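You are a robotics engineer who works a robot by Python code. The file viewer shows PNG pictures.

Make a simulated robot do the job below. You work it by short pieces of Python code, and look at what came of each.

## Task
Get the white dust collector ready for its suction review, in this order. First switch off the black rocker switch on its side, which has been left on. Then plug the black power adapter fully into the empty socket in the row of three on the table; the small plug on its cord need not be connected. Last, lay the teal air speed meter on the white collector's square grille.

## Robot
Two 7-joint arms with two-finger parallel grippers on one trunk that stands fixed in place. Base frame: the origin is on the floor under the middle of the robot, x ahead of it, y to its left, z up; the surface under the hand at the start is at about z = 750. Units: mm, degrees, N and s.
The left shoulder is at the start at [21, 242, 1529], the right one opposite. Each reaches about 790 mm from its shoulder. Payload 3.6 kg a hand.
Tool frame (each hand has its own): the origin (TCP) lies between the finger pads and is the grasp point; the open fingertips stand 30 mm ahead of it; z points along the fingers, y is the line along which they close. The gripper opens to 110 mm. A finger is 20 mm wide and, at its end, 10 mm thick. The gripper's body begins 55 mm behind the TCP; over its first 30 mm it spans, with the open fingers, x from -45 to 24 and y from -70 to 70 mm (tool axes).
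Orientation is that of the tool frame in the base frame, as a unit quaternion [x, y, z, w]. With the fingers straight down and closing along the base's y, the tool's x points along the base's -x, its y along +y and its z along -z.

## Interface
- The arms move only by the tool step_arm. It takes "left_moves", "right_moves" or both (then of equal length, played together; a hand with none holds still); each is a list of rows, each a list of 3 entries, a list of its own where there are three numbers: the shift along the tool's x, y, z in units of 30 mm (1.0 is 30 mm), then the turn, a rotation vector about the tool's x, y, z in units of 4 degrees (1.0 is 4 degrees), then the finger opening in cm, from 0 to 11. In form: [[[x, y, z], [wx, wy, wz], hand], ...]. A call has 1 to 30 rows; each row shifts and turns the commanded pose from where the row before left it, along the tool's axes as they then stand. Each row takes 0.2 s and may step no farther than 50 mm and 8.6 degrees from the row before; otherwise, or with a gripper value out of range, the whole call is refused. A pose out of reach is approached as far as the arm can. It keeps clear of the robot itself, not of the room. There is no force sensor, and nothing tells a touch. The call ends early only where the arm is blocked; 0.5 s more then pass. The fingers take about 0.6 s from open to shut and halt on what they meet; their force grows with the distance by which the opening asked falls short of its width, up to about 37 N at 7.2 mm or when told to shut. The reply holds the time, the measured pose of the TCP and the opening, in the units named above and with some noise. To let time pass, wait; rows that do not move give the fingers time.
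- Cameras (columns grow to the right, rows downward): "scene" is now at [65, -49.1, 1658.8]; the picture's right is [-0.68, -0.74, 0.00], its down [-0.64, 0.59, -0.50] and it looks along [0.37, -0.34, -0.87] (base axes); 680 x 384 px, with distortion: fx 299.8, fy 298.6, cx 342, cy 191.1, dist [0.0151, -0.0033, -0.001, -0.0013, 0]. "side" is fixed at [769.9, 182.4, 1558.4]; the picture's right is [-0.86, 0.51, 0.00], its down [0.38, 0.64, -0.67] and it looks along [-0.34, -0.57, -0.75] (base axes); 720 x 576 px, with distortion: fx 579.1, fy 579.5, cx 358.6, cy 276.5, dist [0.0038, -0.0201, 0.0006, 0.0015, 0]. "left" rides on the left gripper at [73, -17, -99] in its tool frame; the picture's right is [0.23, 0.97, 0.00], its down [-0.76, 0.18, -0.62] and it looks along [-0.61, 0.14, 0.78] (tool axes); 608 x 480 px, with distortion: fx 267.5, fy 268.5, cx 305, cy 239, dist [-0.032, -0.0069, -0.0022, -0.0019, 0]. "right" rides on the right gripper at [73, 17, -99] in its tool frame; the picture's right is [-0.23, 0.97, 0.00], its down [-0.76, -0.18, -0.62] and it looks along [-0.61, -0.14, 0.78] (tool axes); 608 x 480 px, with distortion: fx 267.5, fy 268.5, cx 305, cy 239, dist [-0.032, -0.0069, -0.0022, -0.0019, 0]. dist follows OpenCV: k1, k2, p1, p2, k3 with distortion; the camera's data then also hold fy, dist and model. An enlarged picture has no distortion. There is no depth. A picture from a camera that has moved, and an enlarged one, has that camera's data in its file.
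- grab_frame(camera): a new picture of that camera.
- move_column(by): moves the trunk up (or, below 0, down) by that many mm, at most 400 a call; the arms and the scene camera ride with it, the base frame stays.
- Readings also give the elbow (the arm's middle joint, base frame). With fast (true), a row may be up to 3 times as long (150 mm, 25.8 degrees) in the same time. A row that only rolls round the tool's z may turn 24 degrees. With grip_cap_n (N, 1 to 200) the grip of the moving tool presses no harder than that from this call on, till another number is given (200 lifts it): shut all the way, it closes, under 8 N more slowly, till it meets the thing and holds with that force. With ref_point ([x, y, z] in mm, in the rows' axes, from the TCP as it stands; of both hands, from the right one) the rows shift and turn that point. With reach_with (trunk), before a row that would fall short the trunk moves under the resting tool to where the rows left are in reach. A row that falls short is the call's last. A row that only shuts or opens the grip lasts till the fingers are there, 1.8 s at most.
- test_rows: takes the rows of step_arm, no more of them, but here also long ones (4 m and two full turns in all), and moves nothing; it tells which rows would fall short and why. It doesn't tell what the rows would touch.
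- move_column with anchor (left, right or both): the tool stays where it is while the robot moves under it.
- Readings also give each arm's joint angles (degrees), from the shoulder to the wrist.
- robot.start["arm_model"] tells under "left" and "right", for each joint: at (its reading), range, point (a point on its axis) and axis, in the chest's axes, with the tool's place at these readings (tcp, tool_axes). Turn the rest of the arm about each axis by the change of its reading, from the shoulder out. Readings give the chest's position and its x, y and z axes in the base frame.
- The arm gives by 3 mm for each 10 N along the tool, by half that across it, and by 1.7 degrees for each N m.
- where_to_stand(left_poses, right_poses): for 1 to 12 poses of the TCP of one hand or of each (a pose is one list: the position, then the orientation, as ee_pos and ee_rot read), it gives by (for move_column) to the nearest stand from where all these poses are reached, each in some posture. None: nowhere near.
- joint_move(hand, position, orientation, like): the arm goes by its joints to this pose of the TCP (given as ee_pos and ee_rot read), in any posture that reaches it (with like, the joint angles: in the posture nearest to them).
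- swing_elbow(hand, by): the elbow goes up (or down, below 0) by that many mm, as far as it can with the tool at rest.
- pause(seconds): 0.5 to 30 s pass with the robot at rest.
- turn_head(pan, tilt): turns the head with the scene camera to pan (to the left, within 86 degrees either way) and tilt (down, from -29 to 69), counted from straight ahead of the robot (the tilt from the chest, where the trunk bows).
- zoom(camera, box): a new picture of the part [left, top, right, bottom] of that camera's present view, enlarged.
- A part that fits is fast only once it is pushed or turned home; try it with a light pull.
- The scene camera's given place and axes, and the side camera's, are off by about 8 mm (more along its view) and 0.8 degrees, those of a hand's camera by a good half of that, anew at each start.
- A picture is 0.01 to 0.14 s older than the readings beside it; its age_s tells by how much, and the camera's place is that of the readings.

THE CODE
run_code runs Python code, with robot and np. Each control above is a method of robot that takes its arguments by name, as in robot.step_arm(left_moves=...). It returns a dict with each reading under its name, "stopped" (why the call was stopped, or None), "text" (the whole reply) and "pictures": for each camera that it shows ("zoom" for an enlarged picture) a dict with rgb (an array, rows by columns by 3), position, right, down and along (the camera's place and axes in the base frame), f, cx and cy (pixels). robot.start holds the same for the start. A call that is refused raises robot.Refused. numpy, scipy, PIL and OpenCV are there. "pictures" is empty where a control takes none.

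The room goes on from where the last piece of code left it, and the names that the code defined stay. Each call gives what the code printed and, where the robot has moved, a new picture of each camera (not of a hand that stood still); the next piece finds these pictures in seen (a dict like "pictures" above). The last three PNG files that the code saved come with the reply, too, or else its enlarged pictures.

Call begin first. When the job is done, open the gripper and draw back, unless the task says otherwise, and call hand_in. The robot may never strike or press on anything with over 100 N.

Request:
begin()

```text
The code runs in /workdir/runs/start0.
t: 0.0
left_ee_pos: [347.4, -25.8, 1077.5]
left_ee_rot: [0.0, 1.0, 0.0, -0.001]
left_finger_gap: 110.1
left_joint angles: [21.0, -6.6, -46.6, 80.6, 53.9, -123.8, 90.9]
left_elbow: [150.1, 183.5, 1248.7]
right_ee_pos: [247.7, -328.2, 995.0]
right_ee_rot: [-0.001, 1.0, 0.0, 0.001]
right_finger_gap: 109.8
right_joint angles: [4.7, 55.2, -51.2, 102.8, 60.9, -74.8, 64.4]
right_elbow: [54.1, -485.1, 1334.2]
trunk travel left (down, up): [-642.0, 122.0]
chest position: [2.0, 0.2, 1528.6]
chest axes: [[1.0, -0.0002, -0.0037], [0.0002, 1.0, 0.0002], [0.0037, -0.0002, 1.0]]
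head pan, tilt: [-42.6, 59.9]
at 0 s; pictures: scene, right, left, side
```

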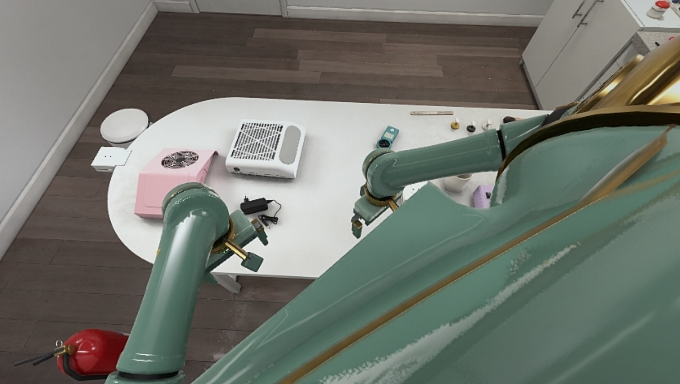

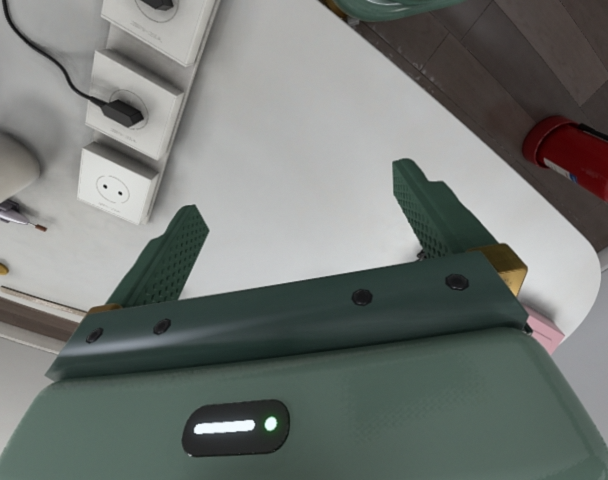

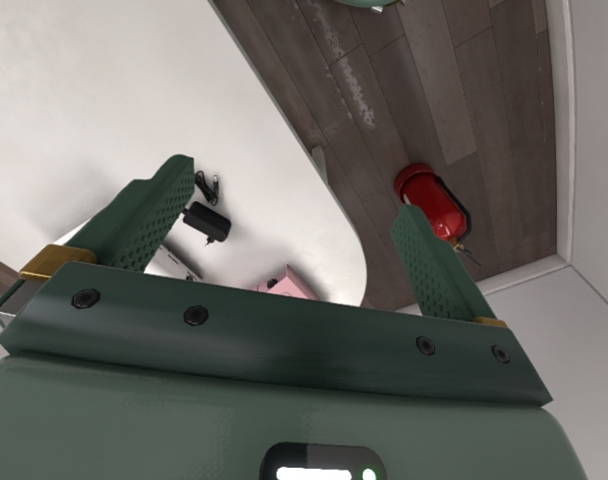

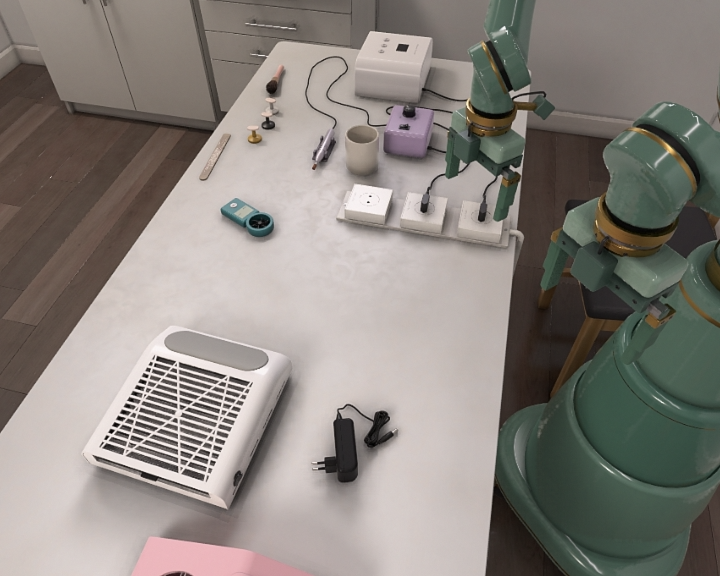

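```python
from PIL import Image
import cv2
print(robot.start.keys())
print(robot.start['arm_model'])
for k,v in robot.start['pictures'].items():
    print(k,{a:b for a,b in v.items() if a!='rgb'})
z1=robot.zoom(camera='side',box=[70,310,310,520])
z2=robot.zoom(camera='side',box=[295,390,415,495])
z3=robot.zoom(camera='side',box=[330,160,520,260])
print(z1['text'])
print({a:b for a,b in z1['pictures']['zoom'].items() if a!='rgb'})
```

```text
dict_keys(['stopped', 'text', 't', 'left_ee_pos', 'left_ee_rot', 'left_finger_gap', 'left_joint angles', 'left_elbow', 'right_ee_pos', 'right_ee_rot', 'right_finger_gap', 'right_joint angles', 'right_elbow', 'trunk travel left (down, up)', 'chest position', 'chest axes', 'head pan, tilt', 'pictures', 'arm_model'])
{'left': {'at': [20.98, -6.62, -46.58, 80.58, 53.86, -123.78, 90.93], 'range': [[-66.0, 170.0], [-23.0, 147.0], [-147.0, 147.0], [2.0, 144.0], [-164.0, 164.0], [-164.0, 164.0], [-172.0, 172.0]], 'point': [[19.6, 174.0, 0.2], [19.6, 242.0, 0.2], [52.9, 231.2, -86.6], [148.5, 184.9, -279.7], [216.8, 117.7, -292.4], [346.4, -25.3, -259.4], [346.6, -25.3, -314.4]], 'axis': [[0.0, -1.0, 0.0002], [0.9336, 0.0001, 0.3583], [-0.3559, 0.1155, 0.9274], [-0.7065, -0.6828, -0.1861], [-0.6617, 0.7306, -0.1685], [-0.8673, 0.0138, 0.4976], [-0.003, -0.0003, 1.0]], 'slides': [False, False, False, False, False, False, False], 'tcp': [347.0, -25.3, -449.4], 'tool_axes': [[-1.0, -0.0001, -0.003], [-0.0001, 1.0, 0.0003], [0.003, 0.0003, -1.0]]}, 'right': {'at': [4.72, 55.17, -51.16, 102.79, 60.86, -74.78, 64.36], 'range': [[-66.0, 170.0], [-23.0, 147.0], [-147.0, 147.0], [2.0, 144.0], [-164.0, 164.0], [-164.0, 164.0], [-172.0, 172.0]], 'point': [[19.6, -173.4, 0.3], [19.6, -241.4, 0.3], [24.0, -318.3, -53.0], [54.1, -484.6, -194.3], [119.8, -448.3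, -255.3], [247.2, -327.8, -342.4], [247.4, -327.9, -397.4]], 'axis': [[0.0, -1.0, 0.0002], [-0.9966, 0.0, -0.0826], [0.0472, -0.821, -0.569], [0.7337, -0.3581, 0.5774], [0.6506, 0.6154, -0.445], [0.7831, -0.3743, -0.4967], [0.0039, -0.0009, -1.0]], 'slides': [False, False, False, False, False, False, False], 'tcp': [247.9, -328.0, -532.4], 'tool_axes': [[-1.0, -0.0011, -0.0039], [-0.0011, 1.0, -0.0009], [0.0039, -0.0009, -1.0]]}}
scene {'position': array([  65. ,  -49.1, 1658.8]), 'right': array([-0.6773, -0.7357,  0.    ]), 'down': array([-0.6369,  0.5863, -0.5006]), 'along': array([ 0.3683, -0.3391, -0.8657]), 'f': 299.8, 'cx': 342.0, 'cy': 191.1, 'fy': 298.6, 'dist': array([ 0.0151, -0.0033, -0.001 , -0.0013,  0.    ]), 'model': 'radial', 'age_s': 0.07}
right {'position': array([ 175.9, -310.8, 1091.7]), 'right': array([ 2.269e-01,  9.740e-01, -3.000e-04]), 'down': array([ 0.7618, -0.1773,  0.6231]), 'along': array([ 0.6068, -0.1416, -0.7821]), 'f': 267.5, 'cx': 305.0, 'cy': 239.0, 'fy': 268.5, 'dist': array([-0.032 , -0.0069, -0.0022, -0.0019,  0.    ]), 'model': 'radial', 'age_s': 0.07}
left {'position': array([ 273.9,  -41. , 1175.4]), 'right': array([-2.259e-01,  9.742e-01,  7.000e-04]), 'down': array([0.7625, 0.1764, 0.6225]), 'along': array([ 0.6063,  0.1412, -0.7826]), 'f': 267.5, 'cx': 305.0, 'cy': 239.0, 'fy': 268.5, 'dist': array([-0.032 , -0.0069, -0.0022, -0.0019,  0.    ]), 'model': 'radial', 'age_s': 0.094}
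side {'position': array([ 769.9,  182.4, 1558.4]), 'right': array([-0.8576,  0.5144,  0.    ]), 'down': array([ 0.3838,  0.6398, -0.6659]), 'along': array([-0.3425, -0.571 , -0.7461]), 'f': 579.1, 'cx': 358.6, 'cy': 276.5, 'fy': 579.5, 'dist': array([ 0.0038, -0.0201,  0.0006,  0.0015,  0.    ]), 'model': 'radial', 'age_s': 0.091}
2.75 times; it has an f, cx and cy of its own
{'position': array([ 769.9,  182.4, 1558.4]), 'right': array([-0.8576,  0.5144,  0.    ]), 'down': array([ 0.3838,  0.6398, -0.6659]), 'along': array([-0.3425, -0.571 , -0.7461]), 'f': 1591.2, 'cx': 825.0, 'cy': -91.9, 'age_s': 0.091}
at 0 s; pictures: 002_zoom.png, 003_zoom.png, 004_zoom.png
```

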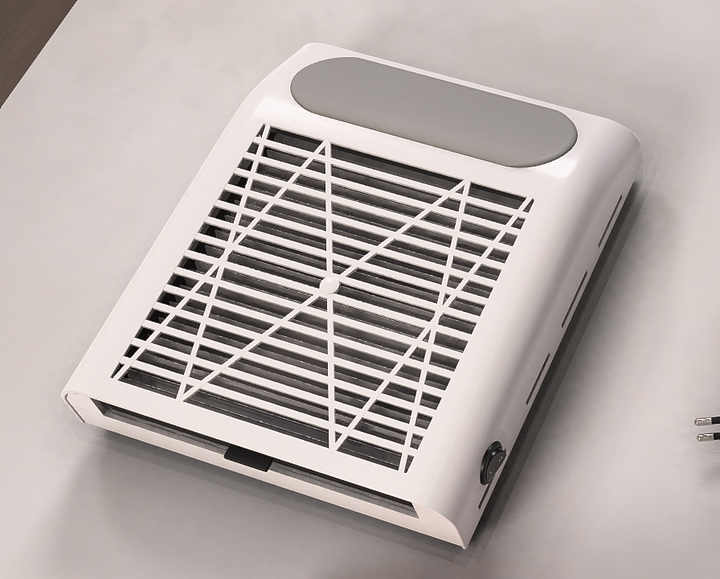

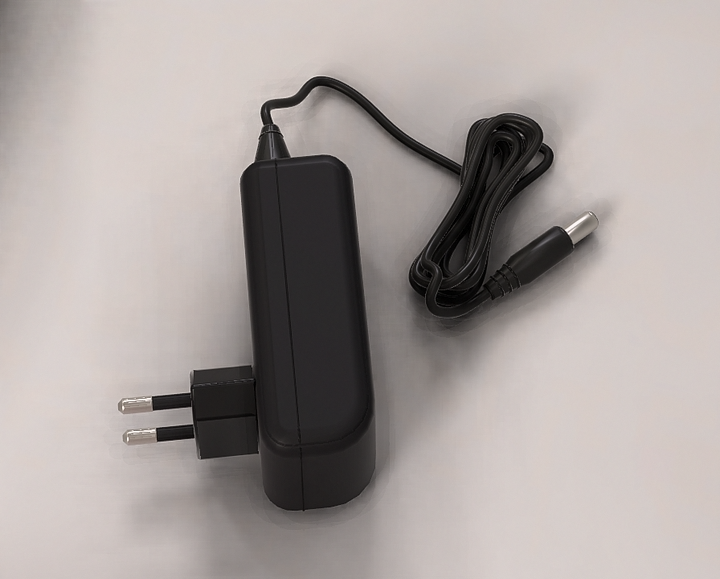

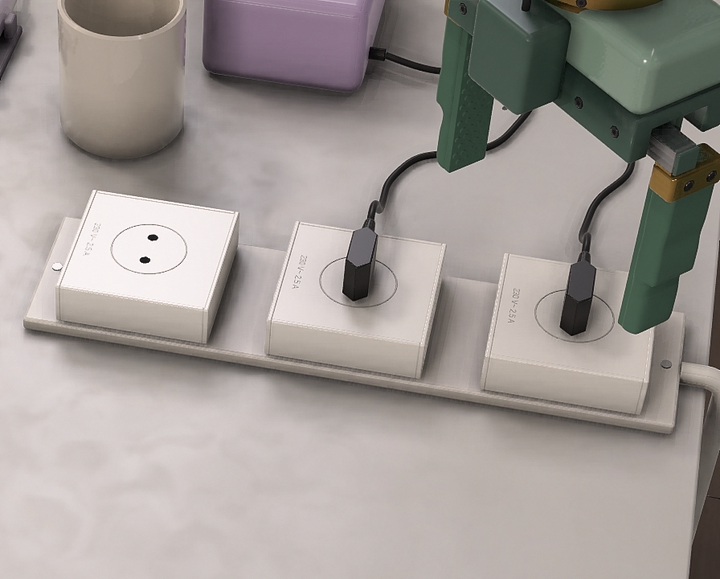

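```python
from scipy.spatial.transform import Rotation as Rot
import pickle
np.set_printoptions(precision=1,suppress=True,linewidth=150)
def camR(p): return np.array([p['right'],p['down'],p['along']]).T
def Kd(p):
    K=np.array([[p['f'],0,p['cx']],[0,p.get('fy',p['f']),p['cy']],[0,0,1.]])
    d=np.array(p.get('dist',np.zeros(5)),float)
    return K,d
def ray(p,uv):
    K,d=Kd(p)
    n=cv2.undistortPoints(np.array([[uv]],float),K,d)[0,0]
    v=camR(p)@np.array([n[0],n[1],1.]); return np.array(p['position'],float),v/np.linalg.norm(v)
def onz(p,uv,z):
    o,v=ray(p,uv); return o+v*(z-o[2])/v[2]
def proj(p,X):
    K,d=Kd(p); X=np.atleast_2d(np.array(X,float))
    Xc=(X-p['position'])@camR(p)
    return cv2.projectPoints(Xc,np.zeros(3),np.zeros(3),K,d)[0][:,0]
def tri(obs):
    A=np.zeros((3,3));b=np.zeros(3);rs=[ray(p,uv) for p,uv in obs]
    for o,v in rs:
        M=np.eye(3)-np.outer(v,v);A+=M;b+=M@o
    X=np.linalg.solve(A,b)
    return X,[round(float(np.linalg.norm(np.cross(X-o,v))),1) for o,v in rs]
S=robot.start['pictures']
side0=S['side'];sc0=S['scene']
Z1,Z2,Z3=[z['pictures']['zoom'] for z in (z1,z2,z3)]
print('adapter',onz(side0,(346,450),780),onz(sc0,(255,206),780))
print('pins',onz(Z2,(120,405),780),onz(Z2,(125,437),770))
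print('rocker',onz(Z1,(495,463),780))
print('socket',onz(Z3,(152,237),785),onz(Z3,(145,260),785),onz(S['right'],(106,186),785),onz(S['right'],(120,193),785))
print(tri([(Z3,(148.5,248.5)),(S['right'],(113,189.5))]))
print('meter',tri([(side0,(259,222)),(sc0,(383,143))]))
print('grille center',tri([(Z1,(330,286)),(sc0,(258,141))]))
for uv in [(65,395),(465,548),(640,150),(305,45)]: print(onz(Z1,uv,790))
z=robot.zoom(camera='scene',box=[210,105,330,235])
z=robot.zoom(camera='side',box=[200,180,296,256])
z=robot.zoom(camera='side',box=[200,440,280,510])
```

```text
adapter [ 597.9 -139.4  780. ] [ 590.5 -144.7  780. ]
pins [ 649.3 -146.9  780. ] [ 650.7 -142.9  770. ]
rocker [ 745.4 -179.3  780. ]
socket [ 281.9 -585.9  785. ] [ 294.9 -571.8  785. ] [ 271.7 -596.1  785. ] [ 284.9 -584.5  785. ]
(array([ 280.6, -594.5,  774.7]), [3.9, 3.9])
meter (array([ 499.1, -662. ,  757.1]), [0.4, 0.4])
grille center (array([ 783.3, -298.4,  811.1]), [2.0, 2.0])
[ 919.2 -319.9  790. ]
[ 774.4 -143.5  790. ]
[ 602.6 -301.4  790. ]
[ 742.  -471.9  790. ]
at 0 s; pictures: 005_zoom.png, 006_zoom.png, 007_zoom.png
```

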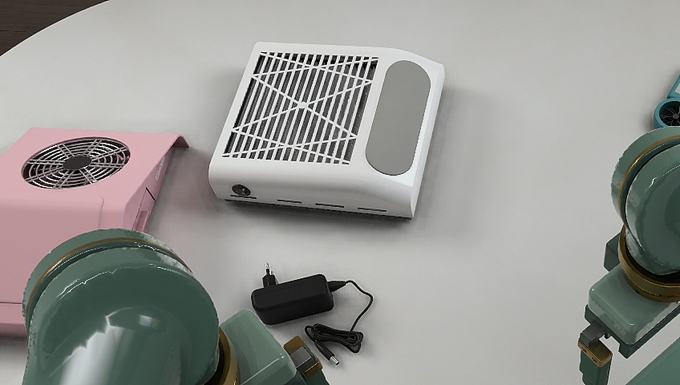

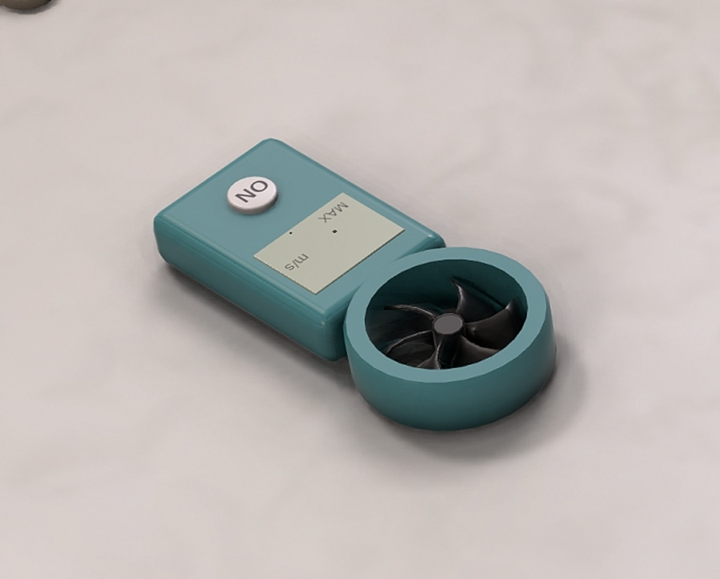

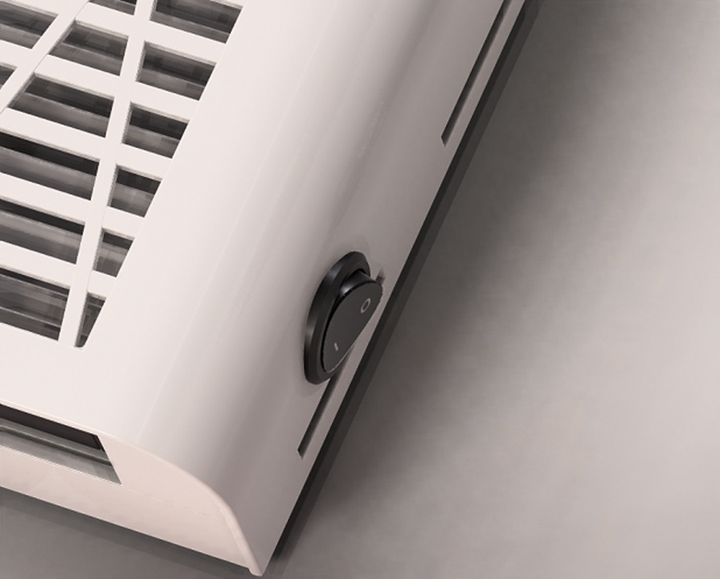

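```python
def unit(v): v=np.array(v,float); return v/np.linalg.norm(v)
def Rzx(z,x):
    z=unit(z); x=np.array(x,float); x=unit(x-z*(x@z)); return np.array([x,np.cross(z,x),z]).T
def Rzy(z,y):
    z=unit(z); y=np.array(y,float); y=unit(y-z*(y@z)); return np.array([np.cross(y,z),y,z]).T
def Ryp(yaw,pitch=0):
    # yaw: heading of tool -x (deg); pitch: fingers lean forward from straight down
    a=np.radians(yaw);p=np.radians(pitch);h=np.array([np.cos(a),np.sin(a),0])
    z=h*np.sin(p)+np.array([0,0,-1])*np.cos(p); x=-h*np.cos(p)+np.array([0,0,-1])*np.sin(p)
    return Rzx(z,x)
def pose(p,R): return [float(a) for a in p]+[float(a) for a in Rot.from_matrix(R).as_quat()]
st=dict(robot.start)
def upd(r):
    for k,v in r.items():
        if k not in('pictures','text'): st[k]=v
    return r
def cur(h): return np.array(st[h+'_ee_pos'],float),Rot.from_quat(st[h+'_ee_rot']).as_matrix()
def ask(**k):
    try: print(robot.where_to_stand(**k)['text'])
    except robot.Refused as e: print('refused',e)
for nm,h,p,R in [('rock R','right',(725,-160,790),Ryp(-47,60)),('rock L','left',(725,-160,790),Ryp(-47,60)),
  ('adap L','left',(595,-140,775),Ryp(-30,0)),('adap R','right',(595,-140,775),Ryp(-30,0)),
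  ('sock R','right',(280,-590,830),Ryp(-43,0)),('meter R','right',(540,-690,765),Ryp(-30,0)),
  ('grille R','right',(790,-300,830),Ryp(0,0)),('grille R','right',(790,-300,830),Ryp(0,30))]:
    print(nm); ask(**{h+'_poses':[pose(p,R)]})
```

```text
rock R
by: -600.0
rock L
by: -600.0
adap L
by: -600.0
adap R
by: -500.0
sock R
by: -300.0
meter R
by: None
grille R
by: None
grille R
by: -600.0
at 0 s; pictures: scene, side
```

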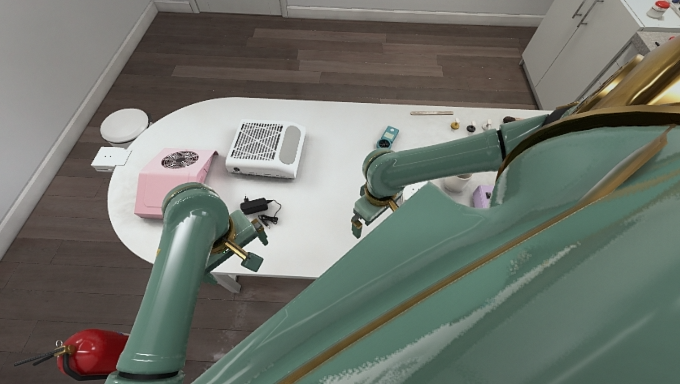

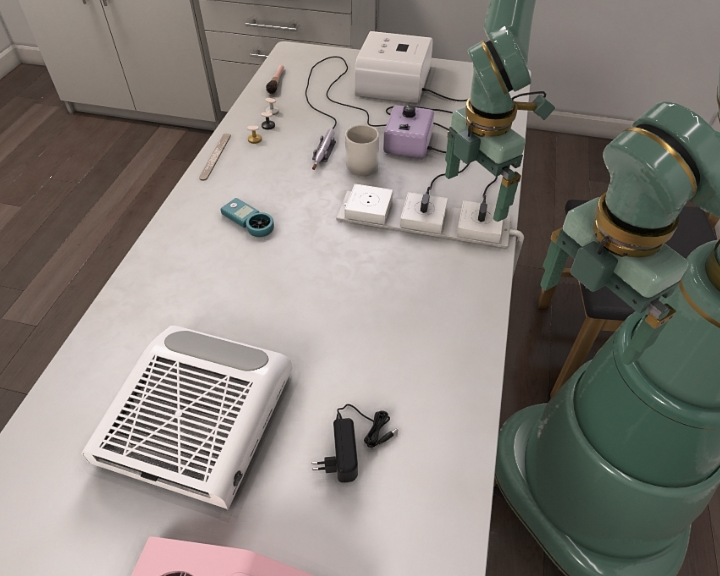

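```python
r=upd(robot.move_column(by=-250,anchor='both'));print(r['text'])
```

```text
t: 0.9
left_ee_pos: [347.6, -25.8, 1077.5]
left_ee_rot: [0.0, 1.0, 0.0, -0.001]
left_finger_gap: 110.1
left_joint angles: [20.7, -7.3, -45.3, 82.8, 55.5, -128.1, 92.8]
left_elbow: [149.3, 181.2, 1234.5]
left hand out of reach, approached as far as the arm can: row 1
right_ee_pos: [247.9, -328.6, 995.0]
right_ee_rot: [0.0, 1.0, 0.0, 0.001]
right_finger_gap: 109.8
right_joint angles: [4.8, 56.8, -50.7, 105.6, 62.2, -76.4, 65.9]
right_elbow: [55.7, -491.1, 1327.3]
trunk travel left (down, up): [-627.0, 137.0]
chest position: [2.7, 1.2, 1514.8]
chest axes: [[1.0, 0.0, -0.0046], [0.0, 1.0, 0.0002], [0.0046, -0.0002, 1.0]]
head pan, tilt: [-42.6, 59.9]
at 1 s; pictures: scene, side
```

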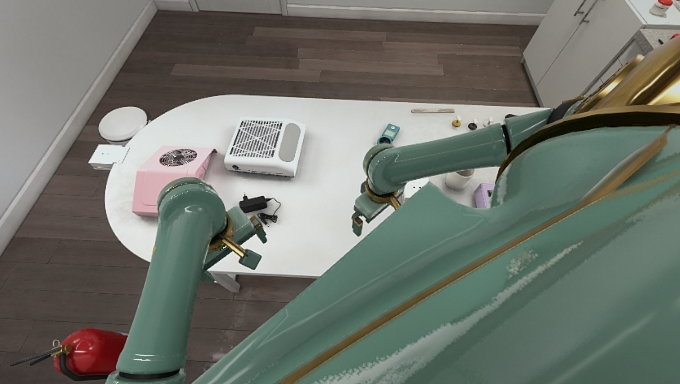

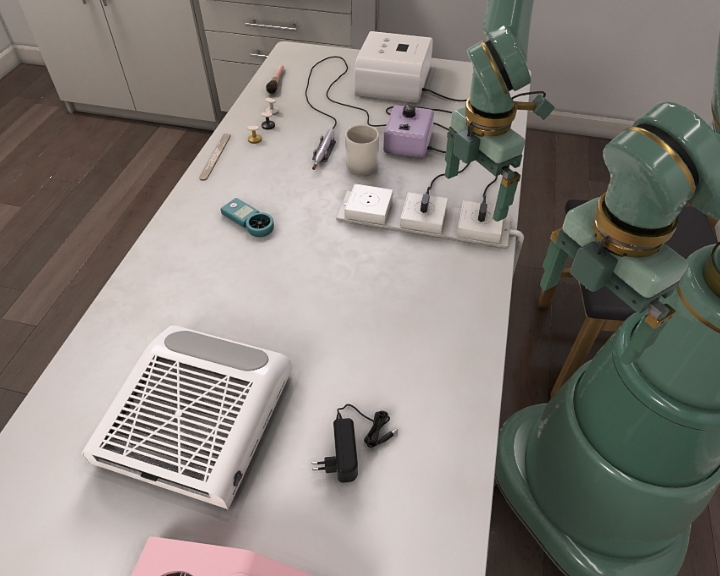

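```python
cmd={h:cur(h) for h in('left','right')}
grip={'left':11.0,'right':11.0}
def mkrows(p0,R0,p1,R1,g,n=None,ds=30,da=6):
    p1=np.array(p1,float)
    rv=Rot.from_matrix(R0.T@R1).as_rotvec()
    if n is None: n=max(1,int(np.ceil(np.linalg.norm(p1-p0)/ds)),int(np.ceil(np.degrees(np.linalg.norm(rv))/da)))
    rows=[]
    for i in range(n):
        Ri=R0@Rot.from_rotvec(rv*i/n).as_matrix()
        rows.append([[float(a) for a in Ri.T@(p1-p0)/n/30],[float(a) for a in np.degrees(rv)/n/4],float(g)])
    return rows
def show(h):
    p,R=cur(h); pc,Rc=cmd[h]
    print(h,'p',p,'z',np.round(R[:,2],2).tolist(),'x',np.round(R[:,0],2).tolist(),'err',p-pc,'ang',np.degrees(Rot.from_matrix(R@Rc.T).as_rotvec()),'gap',st[h+'_finger_gap'],'q',st[h+'_joint angles'],'elb',st[h+'_elbow'])
def extra(r):
    for l in r['text'].split('\n'):
        if not l.startswith(('t:','left_','right_','trunk travel','chest','head pan')): print('  >>',l)
    if r['stopped']: print('  STOPPED',r['stopped'])
pics={}
def go(h,p=None,R=None,g=None,ds=30,da=6,n=None,quiet=False,**kw):
    p0,R0=cmd[h]
    p=p0 if p is None else np.array(p,float); R=R0 if R is None else R
    if g is not None: grip[h]=g
    rows=mkrows(p0,R0,p,R,grip[h],n,ds,da)
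    ok=True
    for i in range(0,len(rows),30):
        r=upd(robot.step_arm(**{h+'_moves':rows[i:i+30]},**kw)); pics.update(r['pictures'])
        extra(r)
        if r['stopped'] or 'out of reach' in r['text']: ok=False;break
    cmd[h]=(p,R)
    if not quiet or not ok: show(h)
    if not ok: cmd[h]=cur(h)
    return ok
def test(h,*wps):
    p0,R0=cmd[h];rows=[]
    for p,R in wps:
        p=np.array(p,float);rows+=mkrows(p0,R0,p,R,grip[h],n=1);p0,R0=p,R
    t=robot.test_rows(**{h+'_moves':rows})['text'];print(t);return t
def sync():
    for h in cmd: cmd[h]=cur(h)
def col(by,**k):
    r=upd(robot.move_column(by=by,**k));print(r['text']);sync()
test('left',((480,150,1150),Ryp(-30,45)))
test('right',((380,-420,1100),Ryp(-30,30)))
```

```text
every row is in reach
every row is in reach
at 1 s; pictures: scene, side
```

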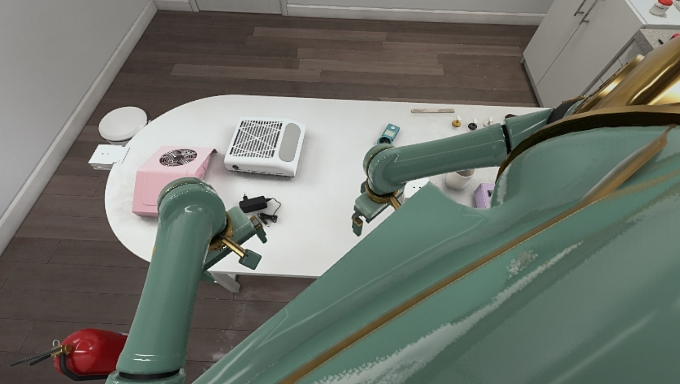

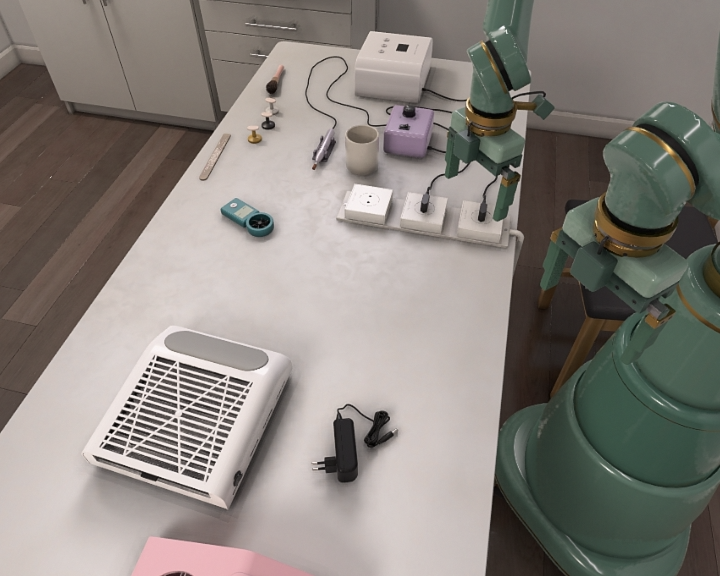

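```python
go('left',(520,150,1130),Ryp(-30,45))
go('right',(420,-450,1080),Ryp(-30,30))
col(-300,anchor='both')
```

```text
>> left joints allow a turn about the tool's z of: [300.0, -160.0]
left p [ 519.8  149.6 1132.2] z [0.61, -0.35, -0.71] x [-0.61, 0.35, -0.71] err [-0.2 -0.4  2.2] ang [-0.1 -0.1  0.1] gap 110.1 q [27.5, 30.9, -44.8, 92.6, 46.6, -55.7, 26.9] elb [170.5, 382.9, 1278.6]
  >> right joints allow a turn about the tool's z of: [160.0, -280.0]
right p [ 420.2 -447.9 1080.7] z [0.43, -0.25, -0.87] x [-0.75, 0.43, -0.5] err [0.2 2.1 0.7] ang [-0.1  0.  -0.1] gap 109.8 q [11.7, 56.9, -36.1, 96.0, 44.8, -69.9, 85.8] elb [84.6, -496.4, 1339.4]
t: 10.4
left_ee_pos: [521.5, 149.4, 1132.1]
left_ee_rot: [0.237, 0.892, -0.099, 0.372]
left_finger_gap: 110.1
left_joint angles: [65.4, 38.9, -38.9, 121.5, 90.1, -108.1, 64.7]
left_elbow: [294.6, 422.5, 1095.7]
right_ee_pos: [421.3, -448.5, 1081.3]
right_ee_rot: [0.251, 0.933, -0.068, 0.25]
right_finger_gap: 109.8
right_joint angles: [30.7, 88.9, -15.8, 127.5, 98.2, -102.9, 99.7]
right_elbow: [96.1, -553.2, 1211.4]
trunk travel left (down, up): [-327.0, 437.0]
chest position: [45.1, 0.6, 1213.7]
chest axes: [[0.9922, 0.0, -0.1245], [0.0, 1.0, 0.0001], [0.1245, -0.0001, 0.9922]]
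head pan, tilt: [-42.6, 59.9]
at 10 s; pictures: scene, right, left, side
```

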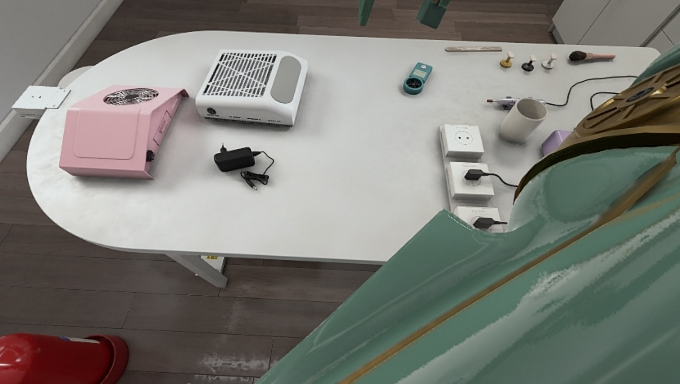

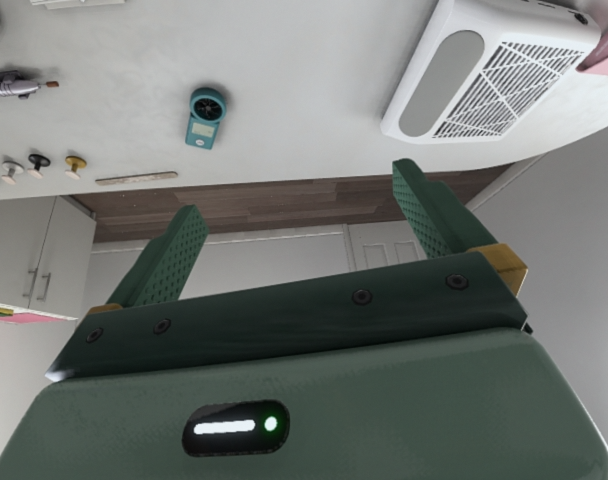

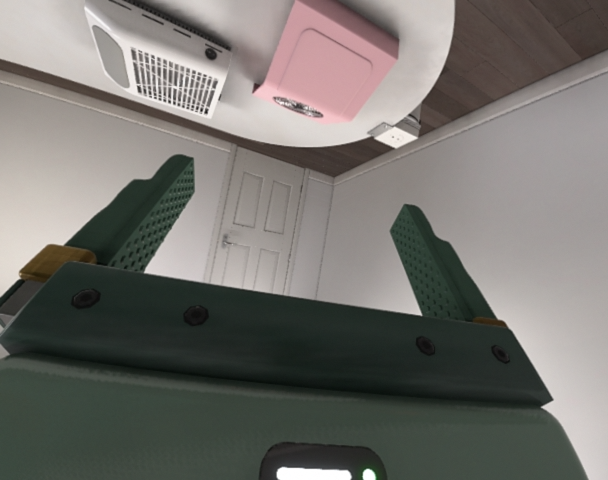

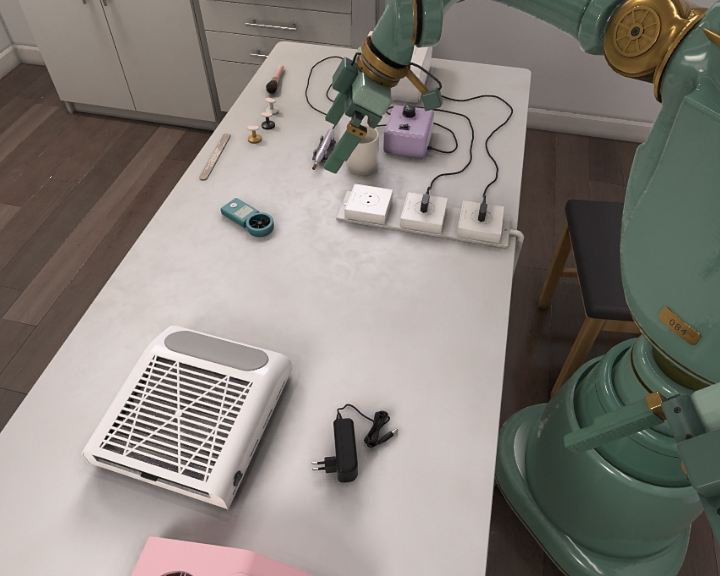

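```python
V1=dict(seen)
def zoom(c,box): return robot.zoom(camera=c,box=[int(b) for b in box])['pictures']['zoom']
Zs_sock=zoom('scene',[410,110,550,190])
Zs_ad=zoom('scene',[185,128,305,196])
Zs_col=zoom('scene',[170,40,330,135])
```

```text
at 10 s; pictures: 026_zoom.png, 027_zoom.png, 028_zoom.png
```

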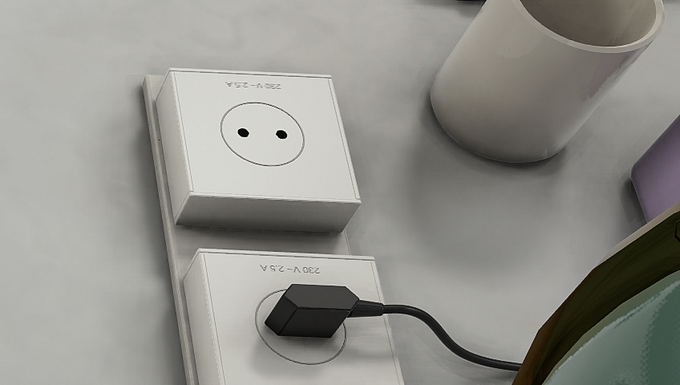

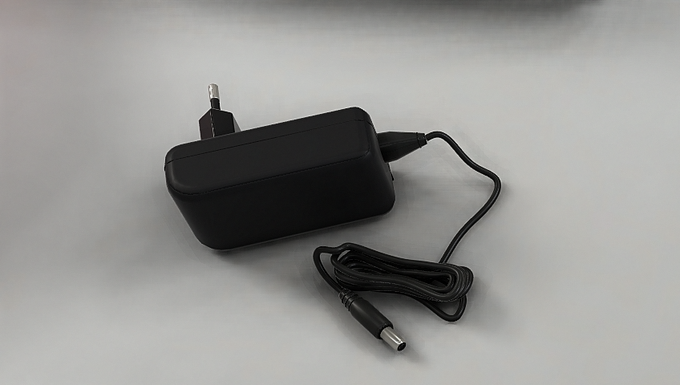

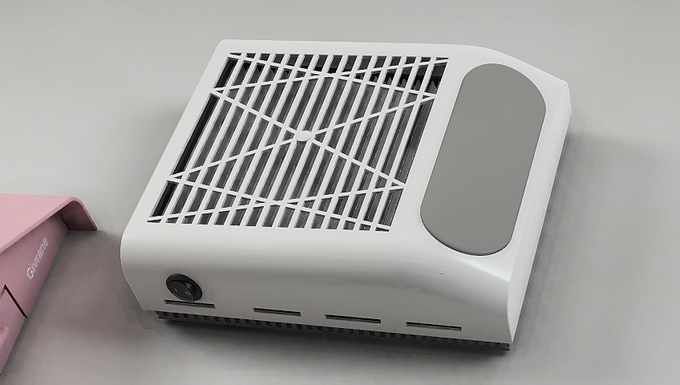

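```python
print('hole a',tri([(Z3,(152.5,237.5)),(Zs_sock,(281.5,134.5))]))
print('hole b',tri([(Z3,(145,260)),(Zs_sock,(243.5,132.5))]))
for a,b in [((94,190),(331,75)),((239,212),(361,203)),((208,311),(190,195)),((58,287),(169,68)),((298,222),(374,256)),((269,321),(198,249))]:
    print('corner',tri([(Z3,a),(Zs_sock,b)]))
print('pin top tip',tri([(Z2,(118,406)),(Zs_ad,(213,86))]))
print('relief tip',tri([(Z2,(270,126)),(Zs_ad,(424,139))]))
print('dc tip',tri([(Z2,(594,218)),(Zs_ad,(401,346))]))
print('grille c',tri([(Z1,(330,286)),(Zs_col,(304,135))]))
for a,b in [((263,123),(449,57)),((533,198),(389,232)),((411,474),(147,222)),((112,379),(229,53))]:
    print('grille corner',tri([(Z1,a),(Zs_col,b)]))
print('rocker',tri([(Z1,(496,465)),(Zs_col,(182,290))]))
col(-250,anchor='both')
```

```text
hole a (array([ 268.5, -606.9,  764.2]), [0.6, 0.6])
hole b (array([ 282.3, -592.5,  765. ]), [0.8, 0.8])
corner (array([ 274.9, -659.8,  763.9]), [1.1, 1.1])
corner (array([ 215.3, -600.5,  763.7]), [0.3, 0.3])
corner (array([ 275.9, -538.7,  766.2]), [0.6, 0.6])
corner (array([ 335. , -596.9,  766.9]), [1.5, 1.5])
corner (array([ 192.1, -576.3,  764.4]), [0.7, 0.7])
corner (array([ 252.7, -514.7,  766.6]), [0.4, 0.4])
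pin top tip (array([ 650. , -148.6,  779.4]), [1.4, 1.4])
relief tip (array([ 575.2, -201.7,  768.7]), [0.7, 0.7])
dc tip (array([ 508.7, -139.5,  751.6]), [0.2, 0.2])
grille c (array([ 783.1, -298.9,  814.8]), [4.3, 4.3])
grille corner (array([ 781. , -414. ,  816.7]), [4.2, 4.2])
grille corner (array([ 671.6, -289.1,  817.3]), [2.2, 2.2])
grille corner (array([ 783.6, -184.3,  812.7]), [4.2, 4.2])
grille corner (array([ 894. , -308.9,  810.6]), [5.0, 5.0])
rocker (array([ 746.1, -177.3,  788.9]), [3.1, 3.1])
t: 14.8
left_ee_pos: [521.0, 149.2, 1131.7]
left_ee_rot: [0.238, 0.892, -0.1, 0.372]
left_finger_gap: 110.1
left_joint angles: [133.5, 38.6, -46.2, 110.0, 140.3, -131.7, 92.7]
left_elbow: [400.1, 419.7, 1060.3]
right_ee_pos: [420.8, -448.6, 1081.2]
right_ee_rot: [0.251, 0.933, -0.068, 0.25]
right_finger_gap: 109.8
right_joint angles: [54.2, 118.4, 13.2, 114.7, 152.1, -122.6, 95.6]
right_elbow: [112.9, -513.3, 1102.6]
trunk travel left (down, up): [-77.0, 687.0]
chest position: [147.7, -0.6, 963.6]
chest axes: [[0.9123, 0.0, -0.4095], [0.0, 1.0, 0.0001], [0.4095, -0.0001, 0.9123]]
head pan, tilt: [-42.6, 59.9]
at 15 s; pictures: scene, side
```

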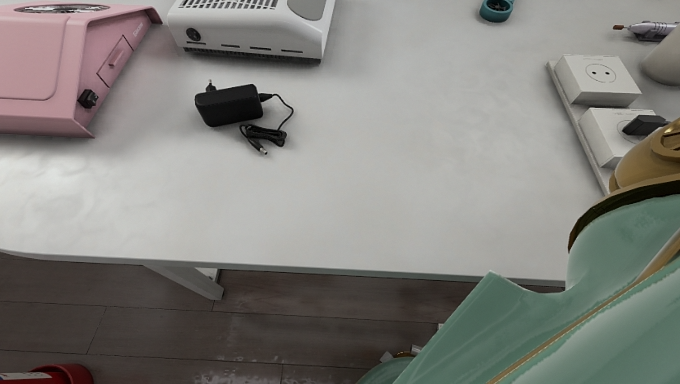

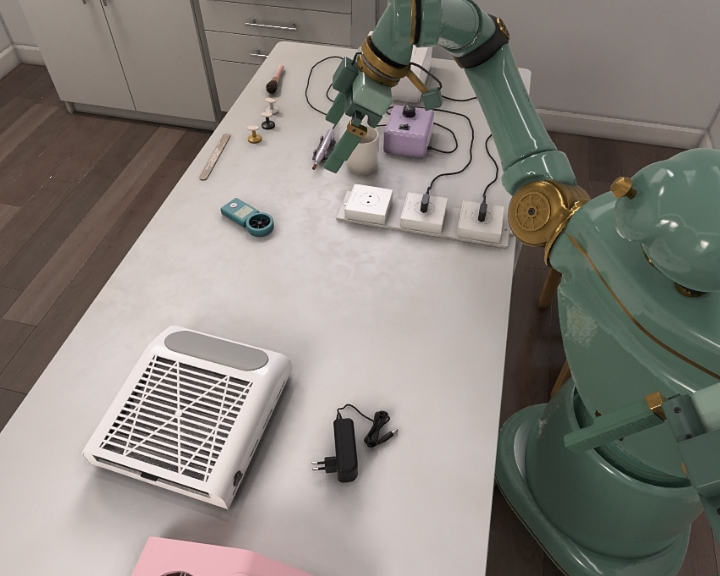

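```python
V2=dict(seen)
r=upd(robot.turn_head(pan=-30,tilt=25));V3=dict(r['pictures'])
sc=V2['scene']
print('pink near right',onz(sc,(94,137),748),'far right',onz(Zs_col,(97,230),748))
print('table edge',onz(sc,(100,256),748),onz(sc,(500,276),748))
test('right',((560,-200,1000),Ryp(-20,30)))
test('right',((560,-200,1000),Ryp(-20,30)),((670,-150,880),Ryp(-20,40)),((725,-165,815),Ryp(-20,45)))
```

```text
pink near right [696.6  18.6 748. ] far right [ 884.2 -176.1  748. ]
table edge [516.4  79.1 748. ] [ 197.1 -233.8  748. ]
every row is in reach
right hand would fall short: row 2, 3 (row 2: joint 2 at its end (1 is at the shoulder); short by 34.0 mm and 2.0 degrees; another posture of the arm reaches the last pose; with reach_with the robot looks for a place from which the rows are in reach)
at 16 s; pictures: scene, side
```

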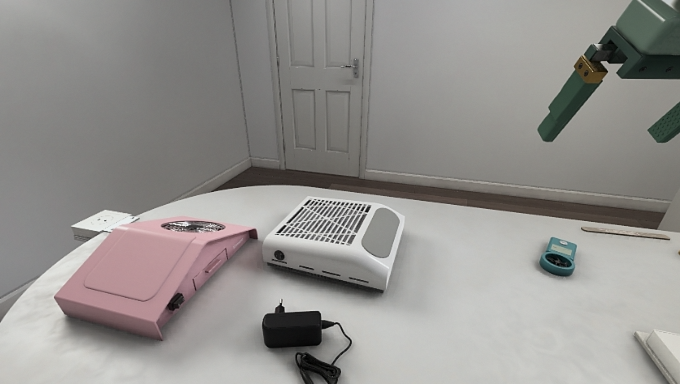

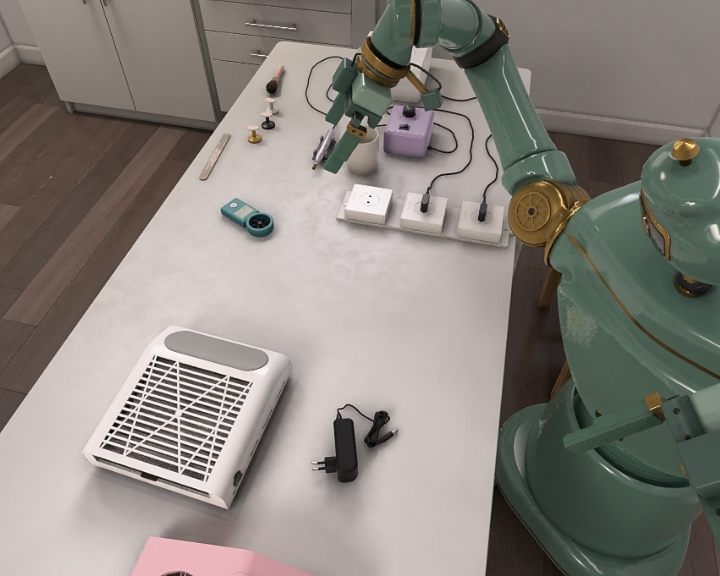

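```python
from scipy.optimize import least_squares
AM=robot.start['arm_model']
def chest(): return np.array(st['chest position']),np.array(st['chest axes']).T
def fk(h,q,ch=None):
    m=AM[h];R=np.eye(3);t=np.zeros(3);pts=[]
    for i in range(7):
        a=unit(m['axis'][i]);p=np.array(m['point'][i])
        pts.append(R@p+t)
        Ri=Rot.from_rotvec(a*np.radians(q[i]-m['at'][i])).as_matrix()
        t=R@(p-Ri@p)+t;R=R@Ri
    c,C=ch or chest()
    return c+C@(R@np.array(m['tcp'])+t),C@R@np.array(m['tool_axes']).T,np.array([c+C@p for p in pts])
for h in('left','right'):
    p,R,pts=fk(h,st[h+'_joint angles']);print(p,cur(h)[0],np.degrees(Rot.from_matrix(R@cur(h)[1].T).as_rotvec()),pts[3],st[h+'_elbow'])
def ik(h,p,R,q0,ch=None,w=0.02):
    rg=np.array(AM[h]['range']);lo=rg[:,0]+3;hi=rg[:,1]-3
    q0=np.clip(q0,lo+.1,hi-.1)
    def f(q):
        a,B,_=fk(h,q,ch);return np.r_[a-p,300*Rot.from_matrix(B@R.T).as_rotvec(),w*(q-q0)]
    s=least_squares(f,q0,bounds=(lo,hi),max_nfev=60);return s.x,np.linalg.norm(s.fun[:6])
def iks(h,p,R,n=14,ch=None):
    rg=np.array(AM[h]['range']);rs=np.random.RandomState(1);out=[]
    for i in range(n):
        q,e=ik(h,np.array(p,float),R,rs.uniform(rg[:,0]*.7,rg[:,1]*.7),ch)
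        if e<2:
            out.append((np.min(np.minimum(q-rg[:,0],rg[:,1]-q)),q,fk(h,q,ch)[2][3]))
    out.sort(key=lambda a:-a[0])
    for o in out: print('  margin %.0f'%o[0],o[1],'elbow',o[2])
    return out
o=iks('right',(725,-165,815),Ryp(-20,45))
```

```text
[ 521.6  149.8 1132. ] [ 522.7  149.2 1131. ] [-0.  -0.   0.1] [ 402.   419.6 1059.3] [400.1, 419.7, 1060.3]
[ 421.2 -448.8 1081.2] [ 422.5 -448.6 1081.7] [-0.1 -0.   0.1] [ 113.4 -513.3 1103.5] [114.4, -514.1, 1105.4]
  margin 22 [  70.3   -0.5  -22.1   94.6   33.5 -128.7   80.5] elbow [ 409.7 -228.2  759.2]
  margin 21 [  69.7   -2.3  -20.3   94.6   30.9 -127.9   78. ] elbow [ 407.3 -219.6  757. ]
  margin 19 [  69.1   -3.9  -18.6   94.6   28.4 -127.1   75.7] elbow [ 405.  -211.7  755.3]
  margin 13 [ 144.    17.7 -133.8   94.7 -131.8   69.7  -93.2] elbow [ 439.6 -316.6 1089.2]
  margin 3 [  81.9   16.9  -44.9   94.7  145.6  128.9 -169. ] elbow [ 434.6 -313.1  810.7]
  margin 3 [  66.   -20.    -2.7   94.6    4.2 -115.3   52.7] elbow [ 383. -134.  757.]
  margin 3 [ 66.  -20.   -2.7  94.7 107.6 115.3 156.1] elbow [ 382.9 -134.   757. ]
  margin 3 [  66.   -20.    -2.7   94.6    4.2 -115.3   52.7] elbow [ 383. -134.  757.]
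  margin 3 [  66.   -20.    -2.7   94.6    4.2 -115.3   52.7] elbow [ 383. -134.  757.]
  margin 3 [  66.   -20.    -2.7   94.6    4.2 -115.3   52.7] elbow [ 383. -134.  757.]
  margin 3 [  66.   -20.    -2.7   94.6    4.2 -115.3   52.7] elbow [ 383. -134.  757.]
  margin 3 [  66.   -20.    -2.7   94.6    4.2 -115.3   52.7] elbow [ 383. -134.  757.]
at 16 s; pictures: none, as the robot has not moved
```

```python
CH=[(1528.6,2.0,0.21),(1213.7,45.1,7.15),(963.6,147.7,24.17)]
def chest_at(z):
    a=np.array(CH);x=np.polyval(np.polyfit(a[:,0],a[:,1],2),z);p=np.polyval(np.polyfit(a[:,0],a[:,2],2),z)
    return np.array([x,0,z]),Rot.from_euler('y',p,degrees=True).as_matrix()
def fk0(h,q):
    return fk(h,q,(np.zeros(3),np.eye(3)))
def scan(h,p,R,ch=None,n=24,zmin=880,top=5):
    rg=np.array(AM[h]['range']);rs=np.random.RandomState(2);out=[];p=np.array(p,float)
    for i in range(n):
        q0=rs.uniform(rg[:,0]*.8,rg[:,1]*.8)
        def f(q):
            a,B,pts=fk(h,q,ch);m=np.minimum(q-rg[:,0],rg[:,1]-q)
            return np.r_[a-p,300*Rot.from_matrix(B@R.T).as_rotvec(),0.05*np.maximum(0,45-m),0.1*max(0,zmin-pts[3][2])]
        s=least_squares(f,np.clip(q0,rg[:,0]+2,rg[:,1]-2),bounds=(rg[:,0]+1,rg[:,1]-1),max_nfev=50)
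        if np.linalg.norm(s.fun[:6])<2:
            q=s.x
            if not any(np.abs(q-o[1]).max()<15 for o in out):
                out.append((np.min(np.minimum(q-rg[:,0],rg[:,1]-q)),q,fk(h,q,ch)[2][3]))
    out.sort(key=lambda a:-a[0])
    for o in out[:top]: print('  margin %.0f'%o[0],o[1],'elbow',o[2])
    return out
import time
t0=time.time()
for z in(964,1040,1100):
    print(z);scan('right',(725,-165,815),Ryp(-20,45),chest_at(z),n=12)
print(time.time()-t0)
```

```text
964
  margin 46 [  96.8   26.3  -67.3   94.6   70.2 -118.4  114.2] elbow [ 447.2 -355.7  880. ]
  margin 45 [ 122.    28.5 -102.    94.6   79.8  -96.2  121.7] elbow [ 451.5 -365.   989.8]
  margin 19 [ 133.4   24.8 -117.9   94.6 -145.3   83.9 -104.7] elbow [ 447.7 -348.7 1040.3]
  margin 1 [  91.9   24.2  -60.4   94.6  163.   122.2 -152.6] elbow [ 444.1 -346.1  858.2]
  margin 1 [  66.1  -22.    -0.5   94.3    1.2 -113.4   49.9] elbow [ 380.8 -124.3  760.9]
1040
  margin 45 [ 105.4   23.8 -102.    81.4   68.   -85.8  116. ] elbow [ 425.2 -341.1 1015.3]
  margin 43 [  80.1   20.5  -62.2   81.4   51.2 -103.2  101.1] elbow [ 401.5 -326.4  905.7]
  margin 18 [ 117.9   19.  -122.3   81.5 -146.1   73.   -99.6] elbow [ 429.8 -319.8 1071.8]
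  margin 6 [  74.    16.7  -51.7   81.5  157.7  105.9 -151.9] elbow [ 392.2 -309.4  878.9]
  margin 1 [ 57.5 -22.    4.3  81.3  -9.3 -91.9  44.3] elbow [ 336.1 -126.6  829.3]
1100
  margin 42 [ 88.1  19.1 -91.6  67.8  55.6 -80.  107. ] elbow [ 396.4 -315.9 1013.3]
  margin 37 [ 69.4  14.  -56.5  67.7  36.7 -89.5  90.9] elbow [ 367.8 -293.1  935.7]
  margin 24 [ 57.8   1.  -27.2  67.7  14.8 -89.2  71.5] elbow [ 339.6 -233.5  889.9]
  margin 13 [  62.     7.4  -39.6   67.8  151.3   90.5 -153.1] elbow [ 351.5 -263.2  905.5]
7.735227108001709
at 16 s; pictures: none, as the robot has not moved
```

```python
col(75,anchor='both')
def jm(h,p,R,like=None):
    P=pose(p,R);k=dict(hand=h,position=P[:3],orientation=P[3:])
    if like is not None:k['like']=[float(a) for a in like]
    try: r=upd(robot.joint_move(**k))
    except robot.Refused as e: print('refused',e);return False
    extra(r);cmd[h]=(np.array(p,float),R);show(h);return True
q,e=ik('right',np.array((640,-220,960.)),Ryp(-20,25),np.array([105,24,-102,81,68,-86,116.]));print(q,e)
jm('right',(640,-220,960),Ryp(-20,25),q)
```

```text
t: 18.1
left_ee_pos: [521.8, 149.8, 1131.5]
left_ee_rot: [0.238, 0.892, -0.1, 0.37]
left_finger_gap: 110.1
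left_joint angles: [112.1, 40.0, -43.0, 117.7, 127.1, -126.5, 87.6]
left_elbow: [382.2, 428.7, 1066.8]
right_ee_pos: [421.4, -446.6, 1079.8]
right_ee_rot: [0.251, 0.933, -0.068, 0.249]
right_finger_gap: 109.8
right_joint angles: [46.2, 108.4, 7.9, 123.0, 137.8, -117.6, 99.4]
right_elbow: [110.0, -536.7, 1133.9]
trunk travel left (down, up): [-152.0, 612.0]
chest position: [113.8, 0.6, 1035.0]
chest axes: [[0.9493, 0.0001, -0.3143], [0.0, 1.0, 0.0001], [0.3143, -0.0001, 0.9493]]
head pan, tilt: [-30.0, 25.1]
[ 126.6   39.1  -96.8   95.6  113.7 -105.7  109.3] 0.006741983754847085
right p [ 641.4 -219.5  960.9] z [0.4, -0.15, -0.91] x [-0.85, 0.31, -0.42] err [1.4 0.5 0.9] ang [-0.   0.  -0.2] gap 109.8 q [128.1, 38.7, -97.8, 95.4, 114.5, -105.4, 109.4] elb [382.5, -415.9, 1111.0]
at 21 s; pictures: scene, right, side
```

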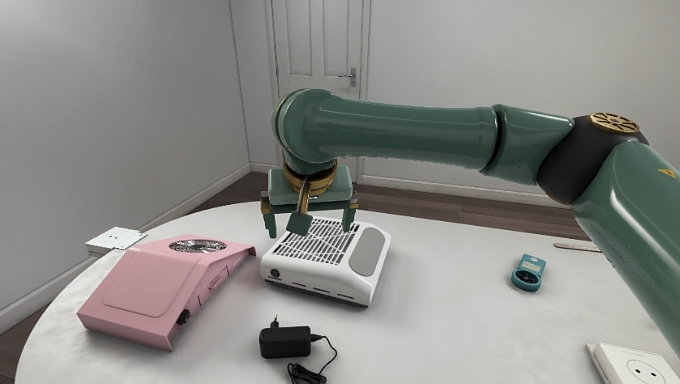

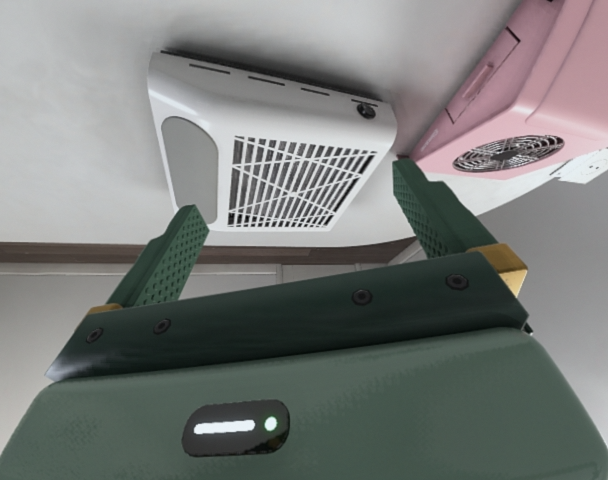

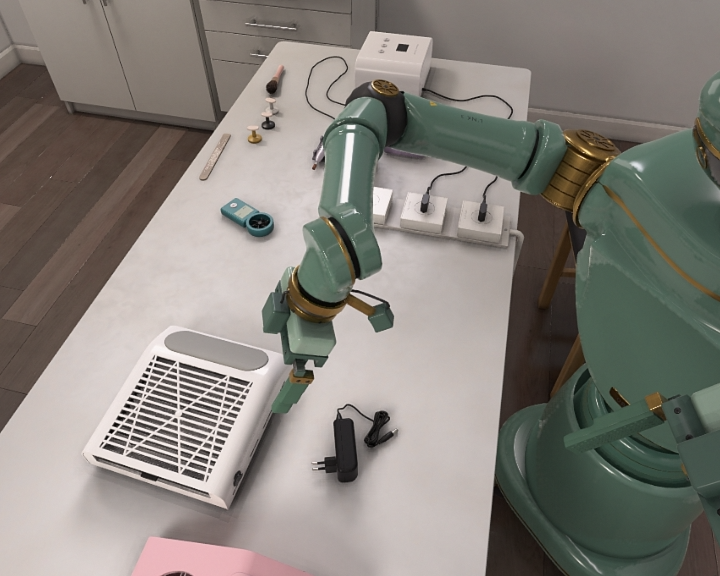

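```python
VW={}
def snap(name,c,box=None,X=None,half=60):
    if X is not None:
        p=robot.grab_frame(camera=c)['pictures'][c]
        uv=proj(p,X);H,W=p['rgb'].shape[:2]
        lo=uv.min(0)-half;hi=uv.max(0)+half
        box=[max(0,lo[0]),max(0,lo[1]),min(W,hi[0]),min(H,hi[1])]
    p=zoom(c,box) if box is not None else robot.grab_frame(camera=c)['pictures'][c]
    p=dict(p);p['cam']=c;VW[name]=p;return p
GR=np.array([(781,-414,816),(671.6,-289,817),(783.6,-184,812),(894,-309,810),(746,-177,789)])
snap('r1','right',X=GR,half=14)
go('right',(715,-290,930),Ryp(10,5))
snap('r2','right',X=GR,half=14)
go('right',(700,-215,900),Ryp(-55,20))
snap('r3','right',X=GR,half=14)
```

```text
>> right joints allow a turn about the tool's z of: [140.0, -230.0]
right p [ 713.9 -289.8  929.3] z [0.08, 0.02, -1.0] x [-0.98, -0.17, -0.08] err [-1.1  0.2 -0.7] ang [ 0.   0.2 -0.1] gap 109.8 q [115.7, 26.7, -87.6, 45.2, 128.6, -115.6, 47.2] elb [419.4, -354.4, 1072.2]
  >> right joints allow a turn about the tool's z of: [60.0, -310.0]
right p [ 698.6 -213.2  901.3] z [0.2, -0.28, -0.94] x [-0.54, 0.77, -0.35] err [-1.4  1.8  1.3] ang [-0.3  0.   0.2] gap 109.8 q [121.9, 20.8, -107.2, 64.2, 120.3, -105.6, 130.4] elb [423.2, -327.2, 1094.5]
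at 26 s; pictures: scene, right, side, 039_zoom.png, 042_zoom.png, 045_zoom.png
```

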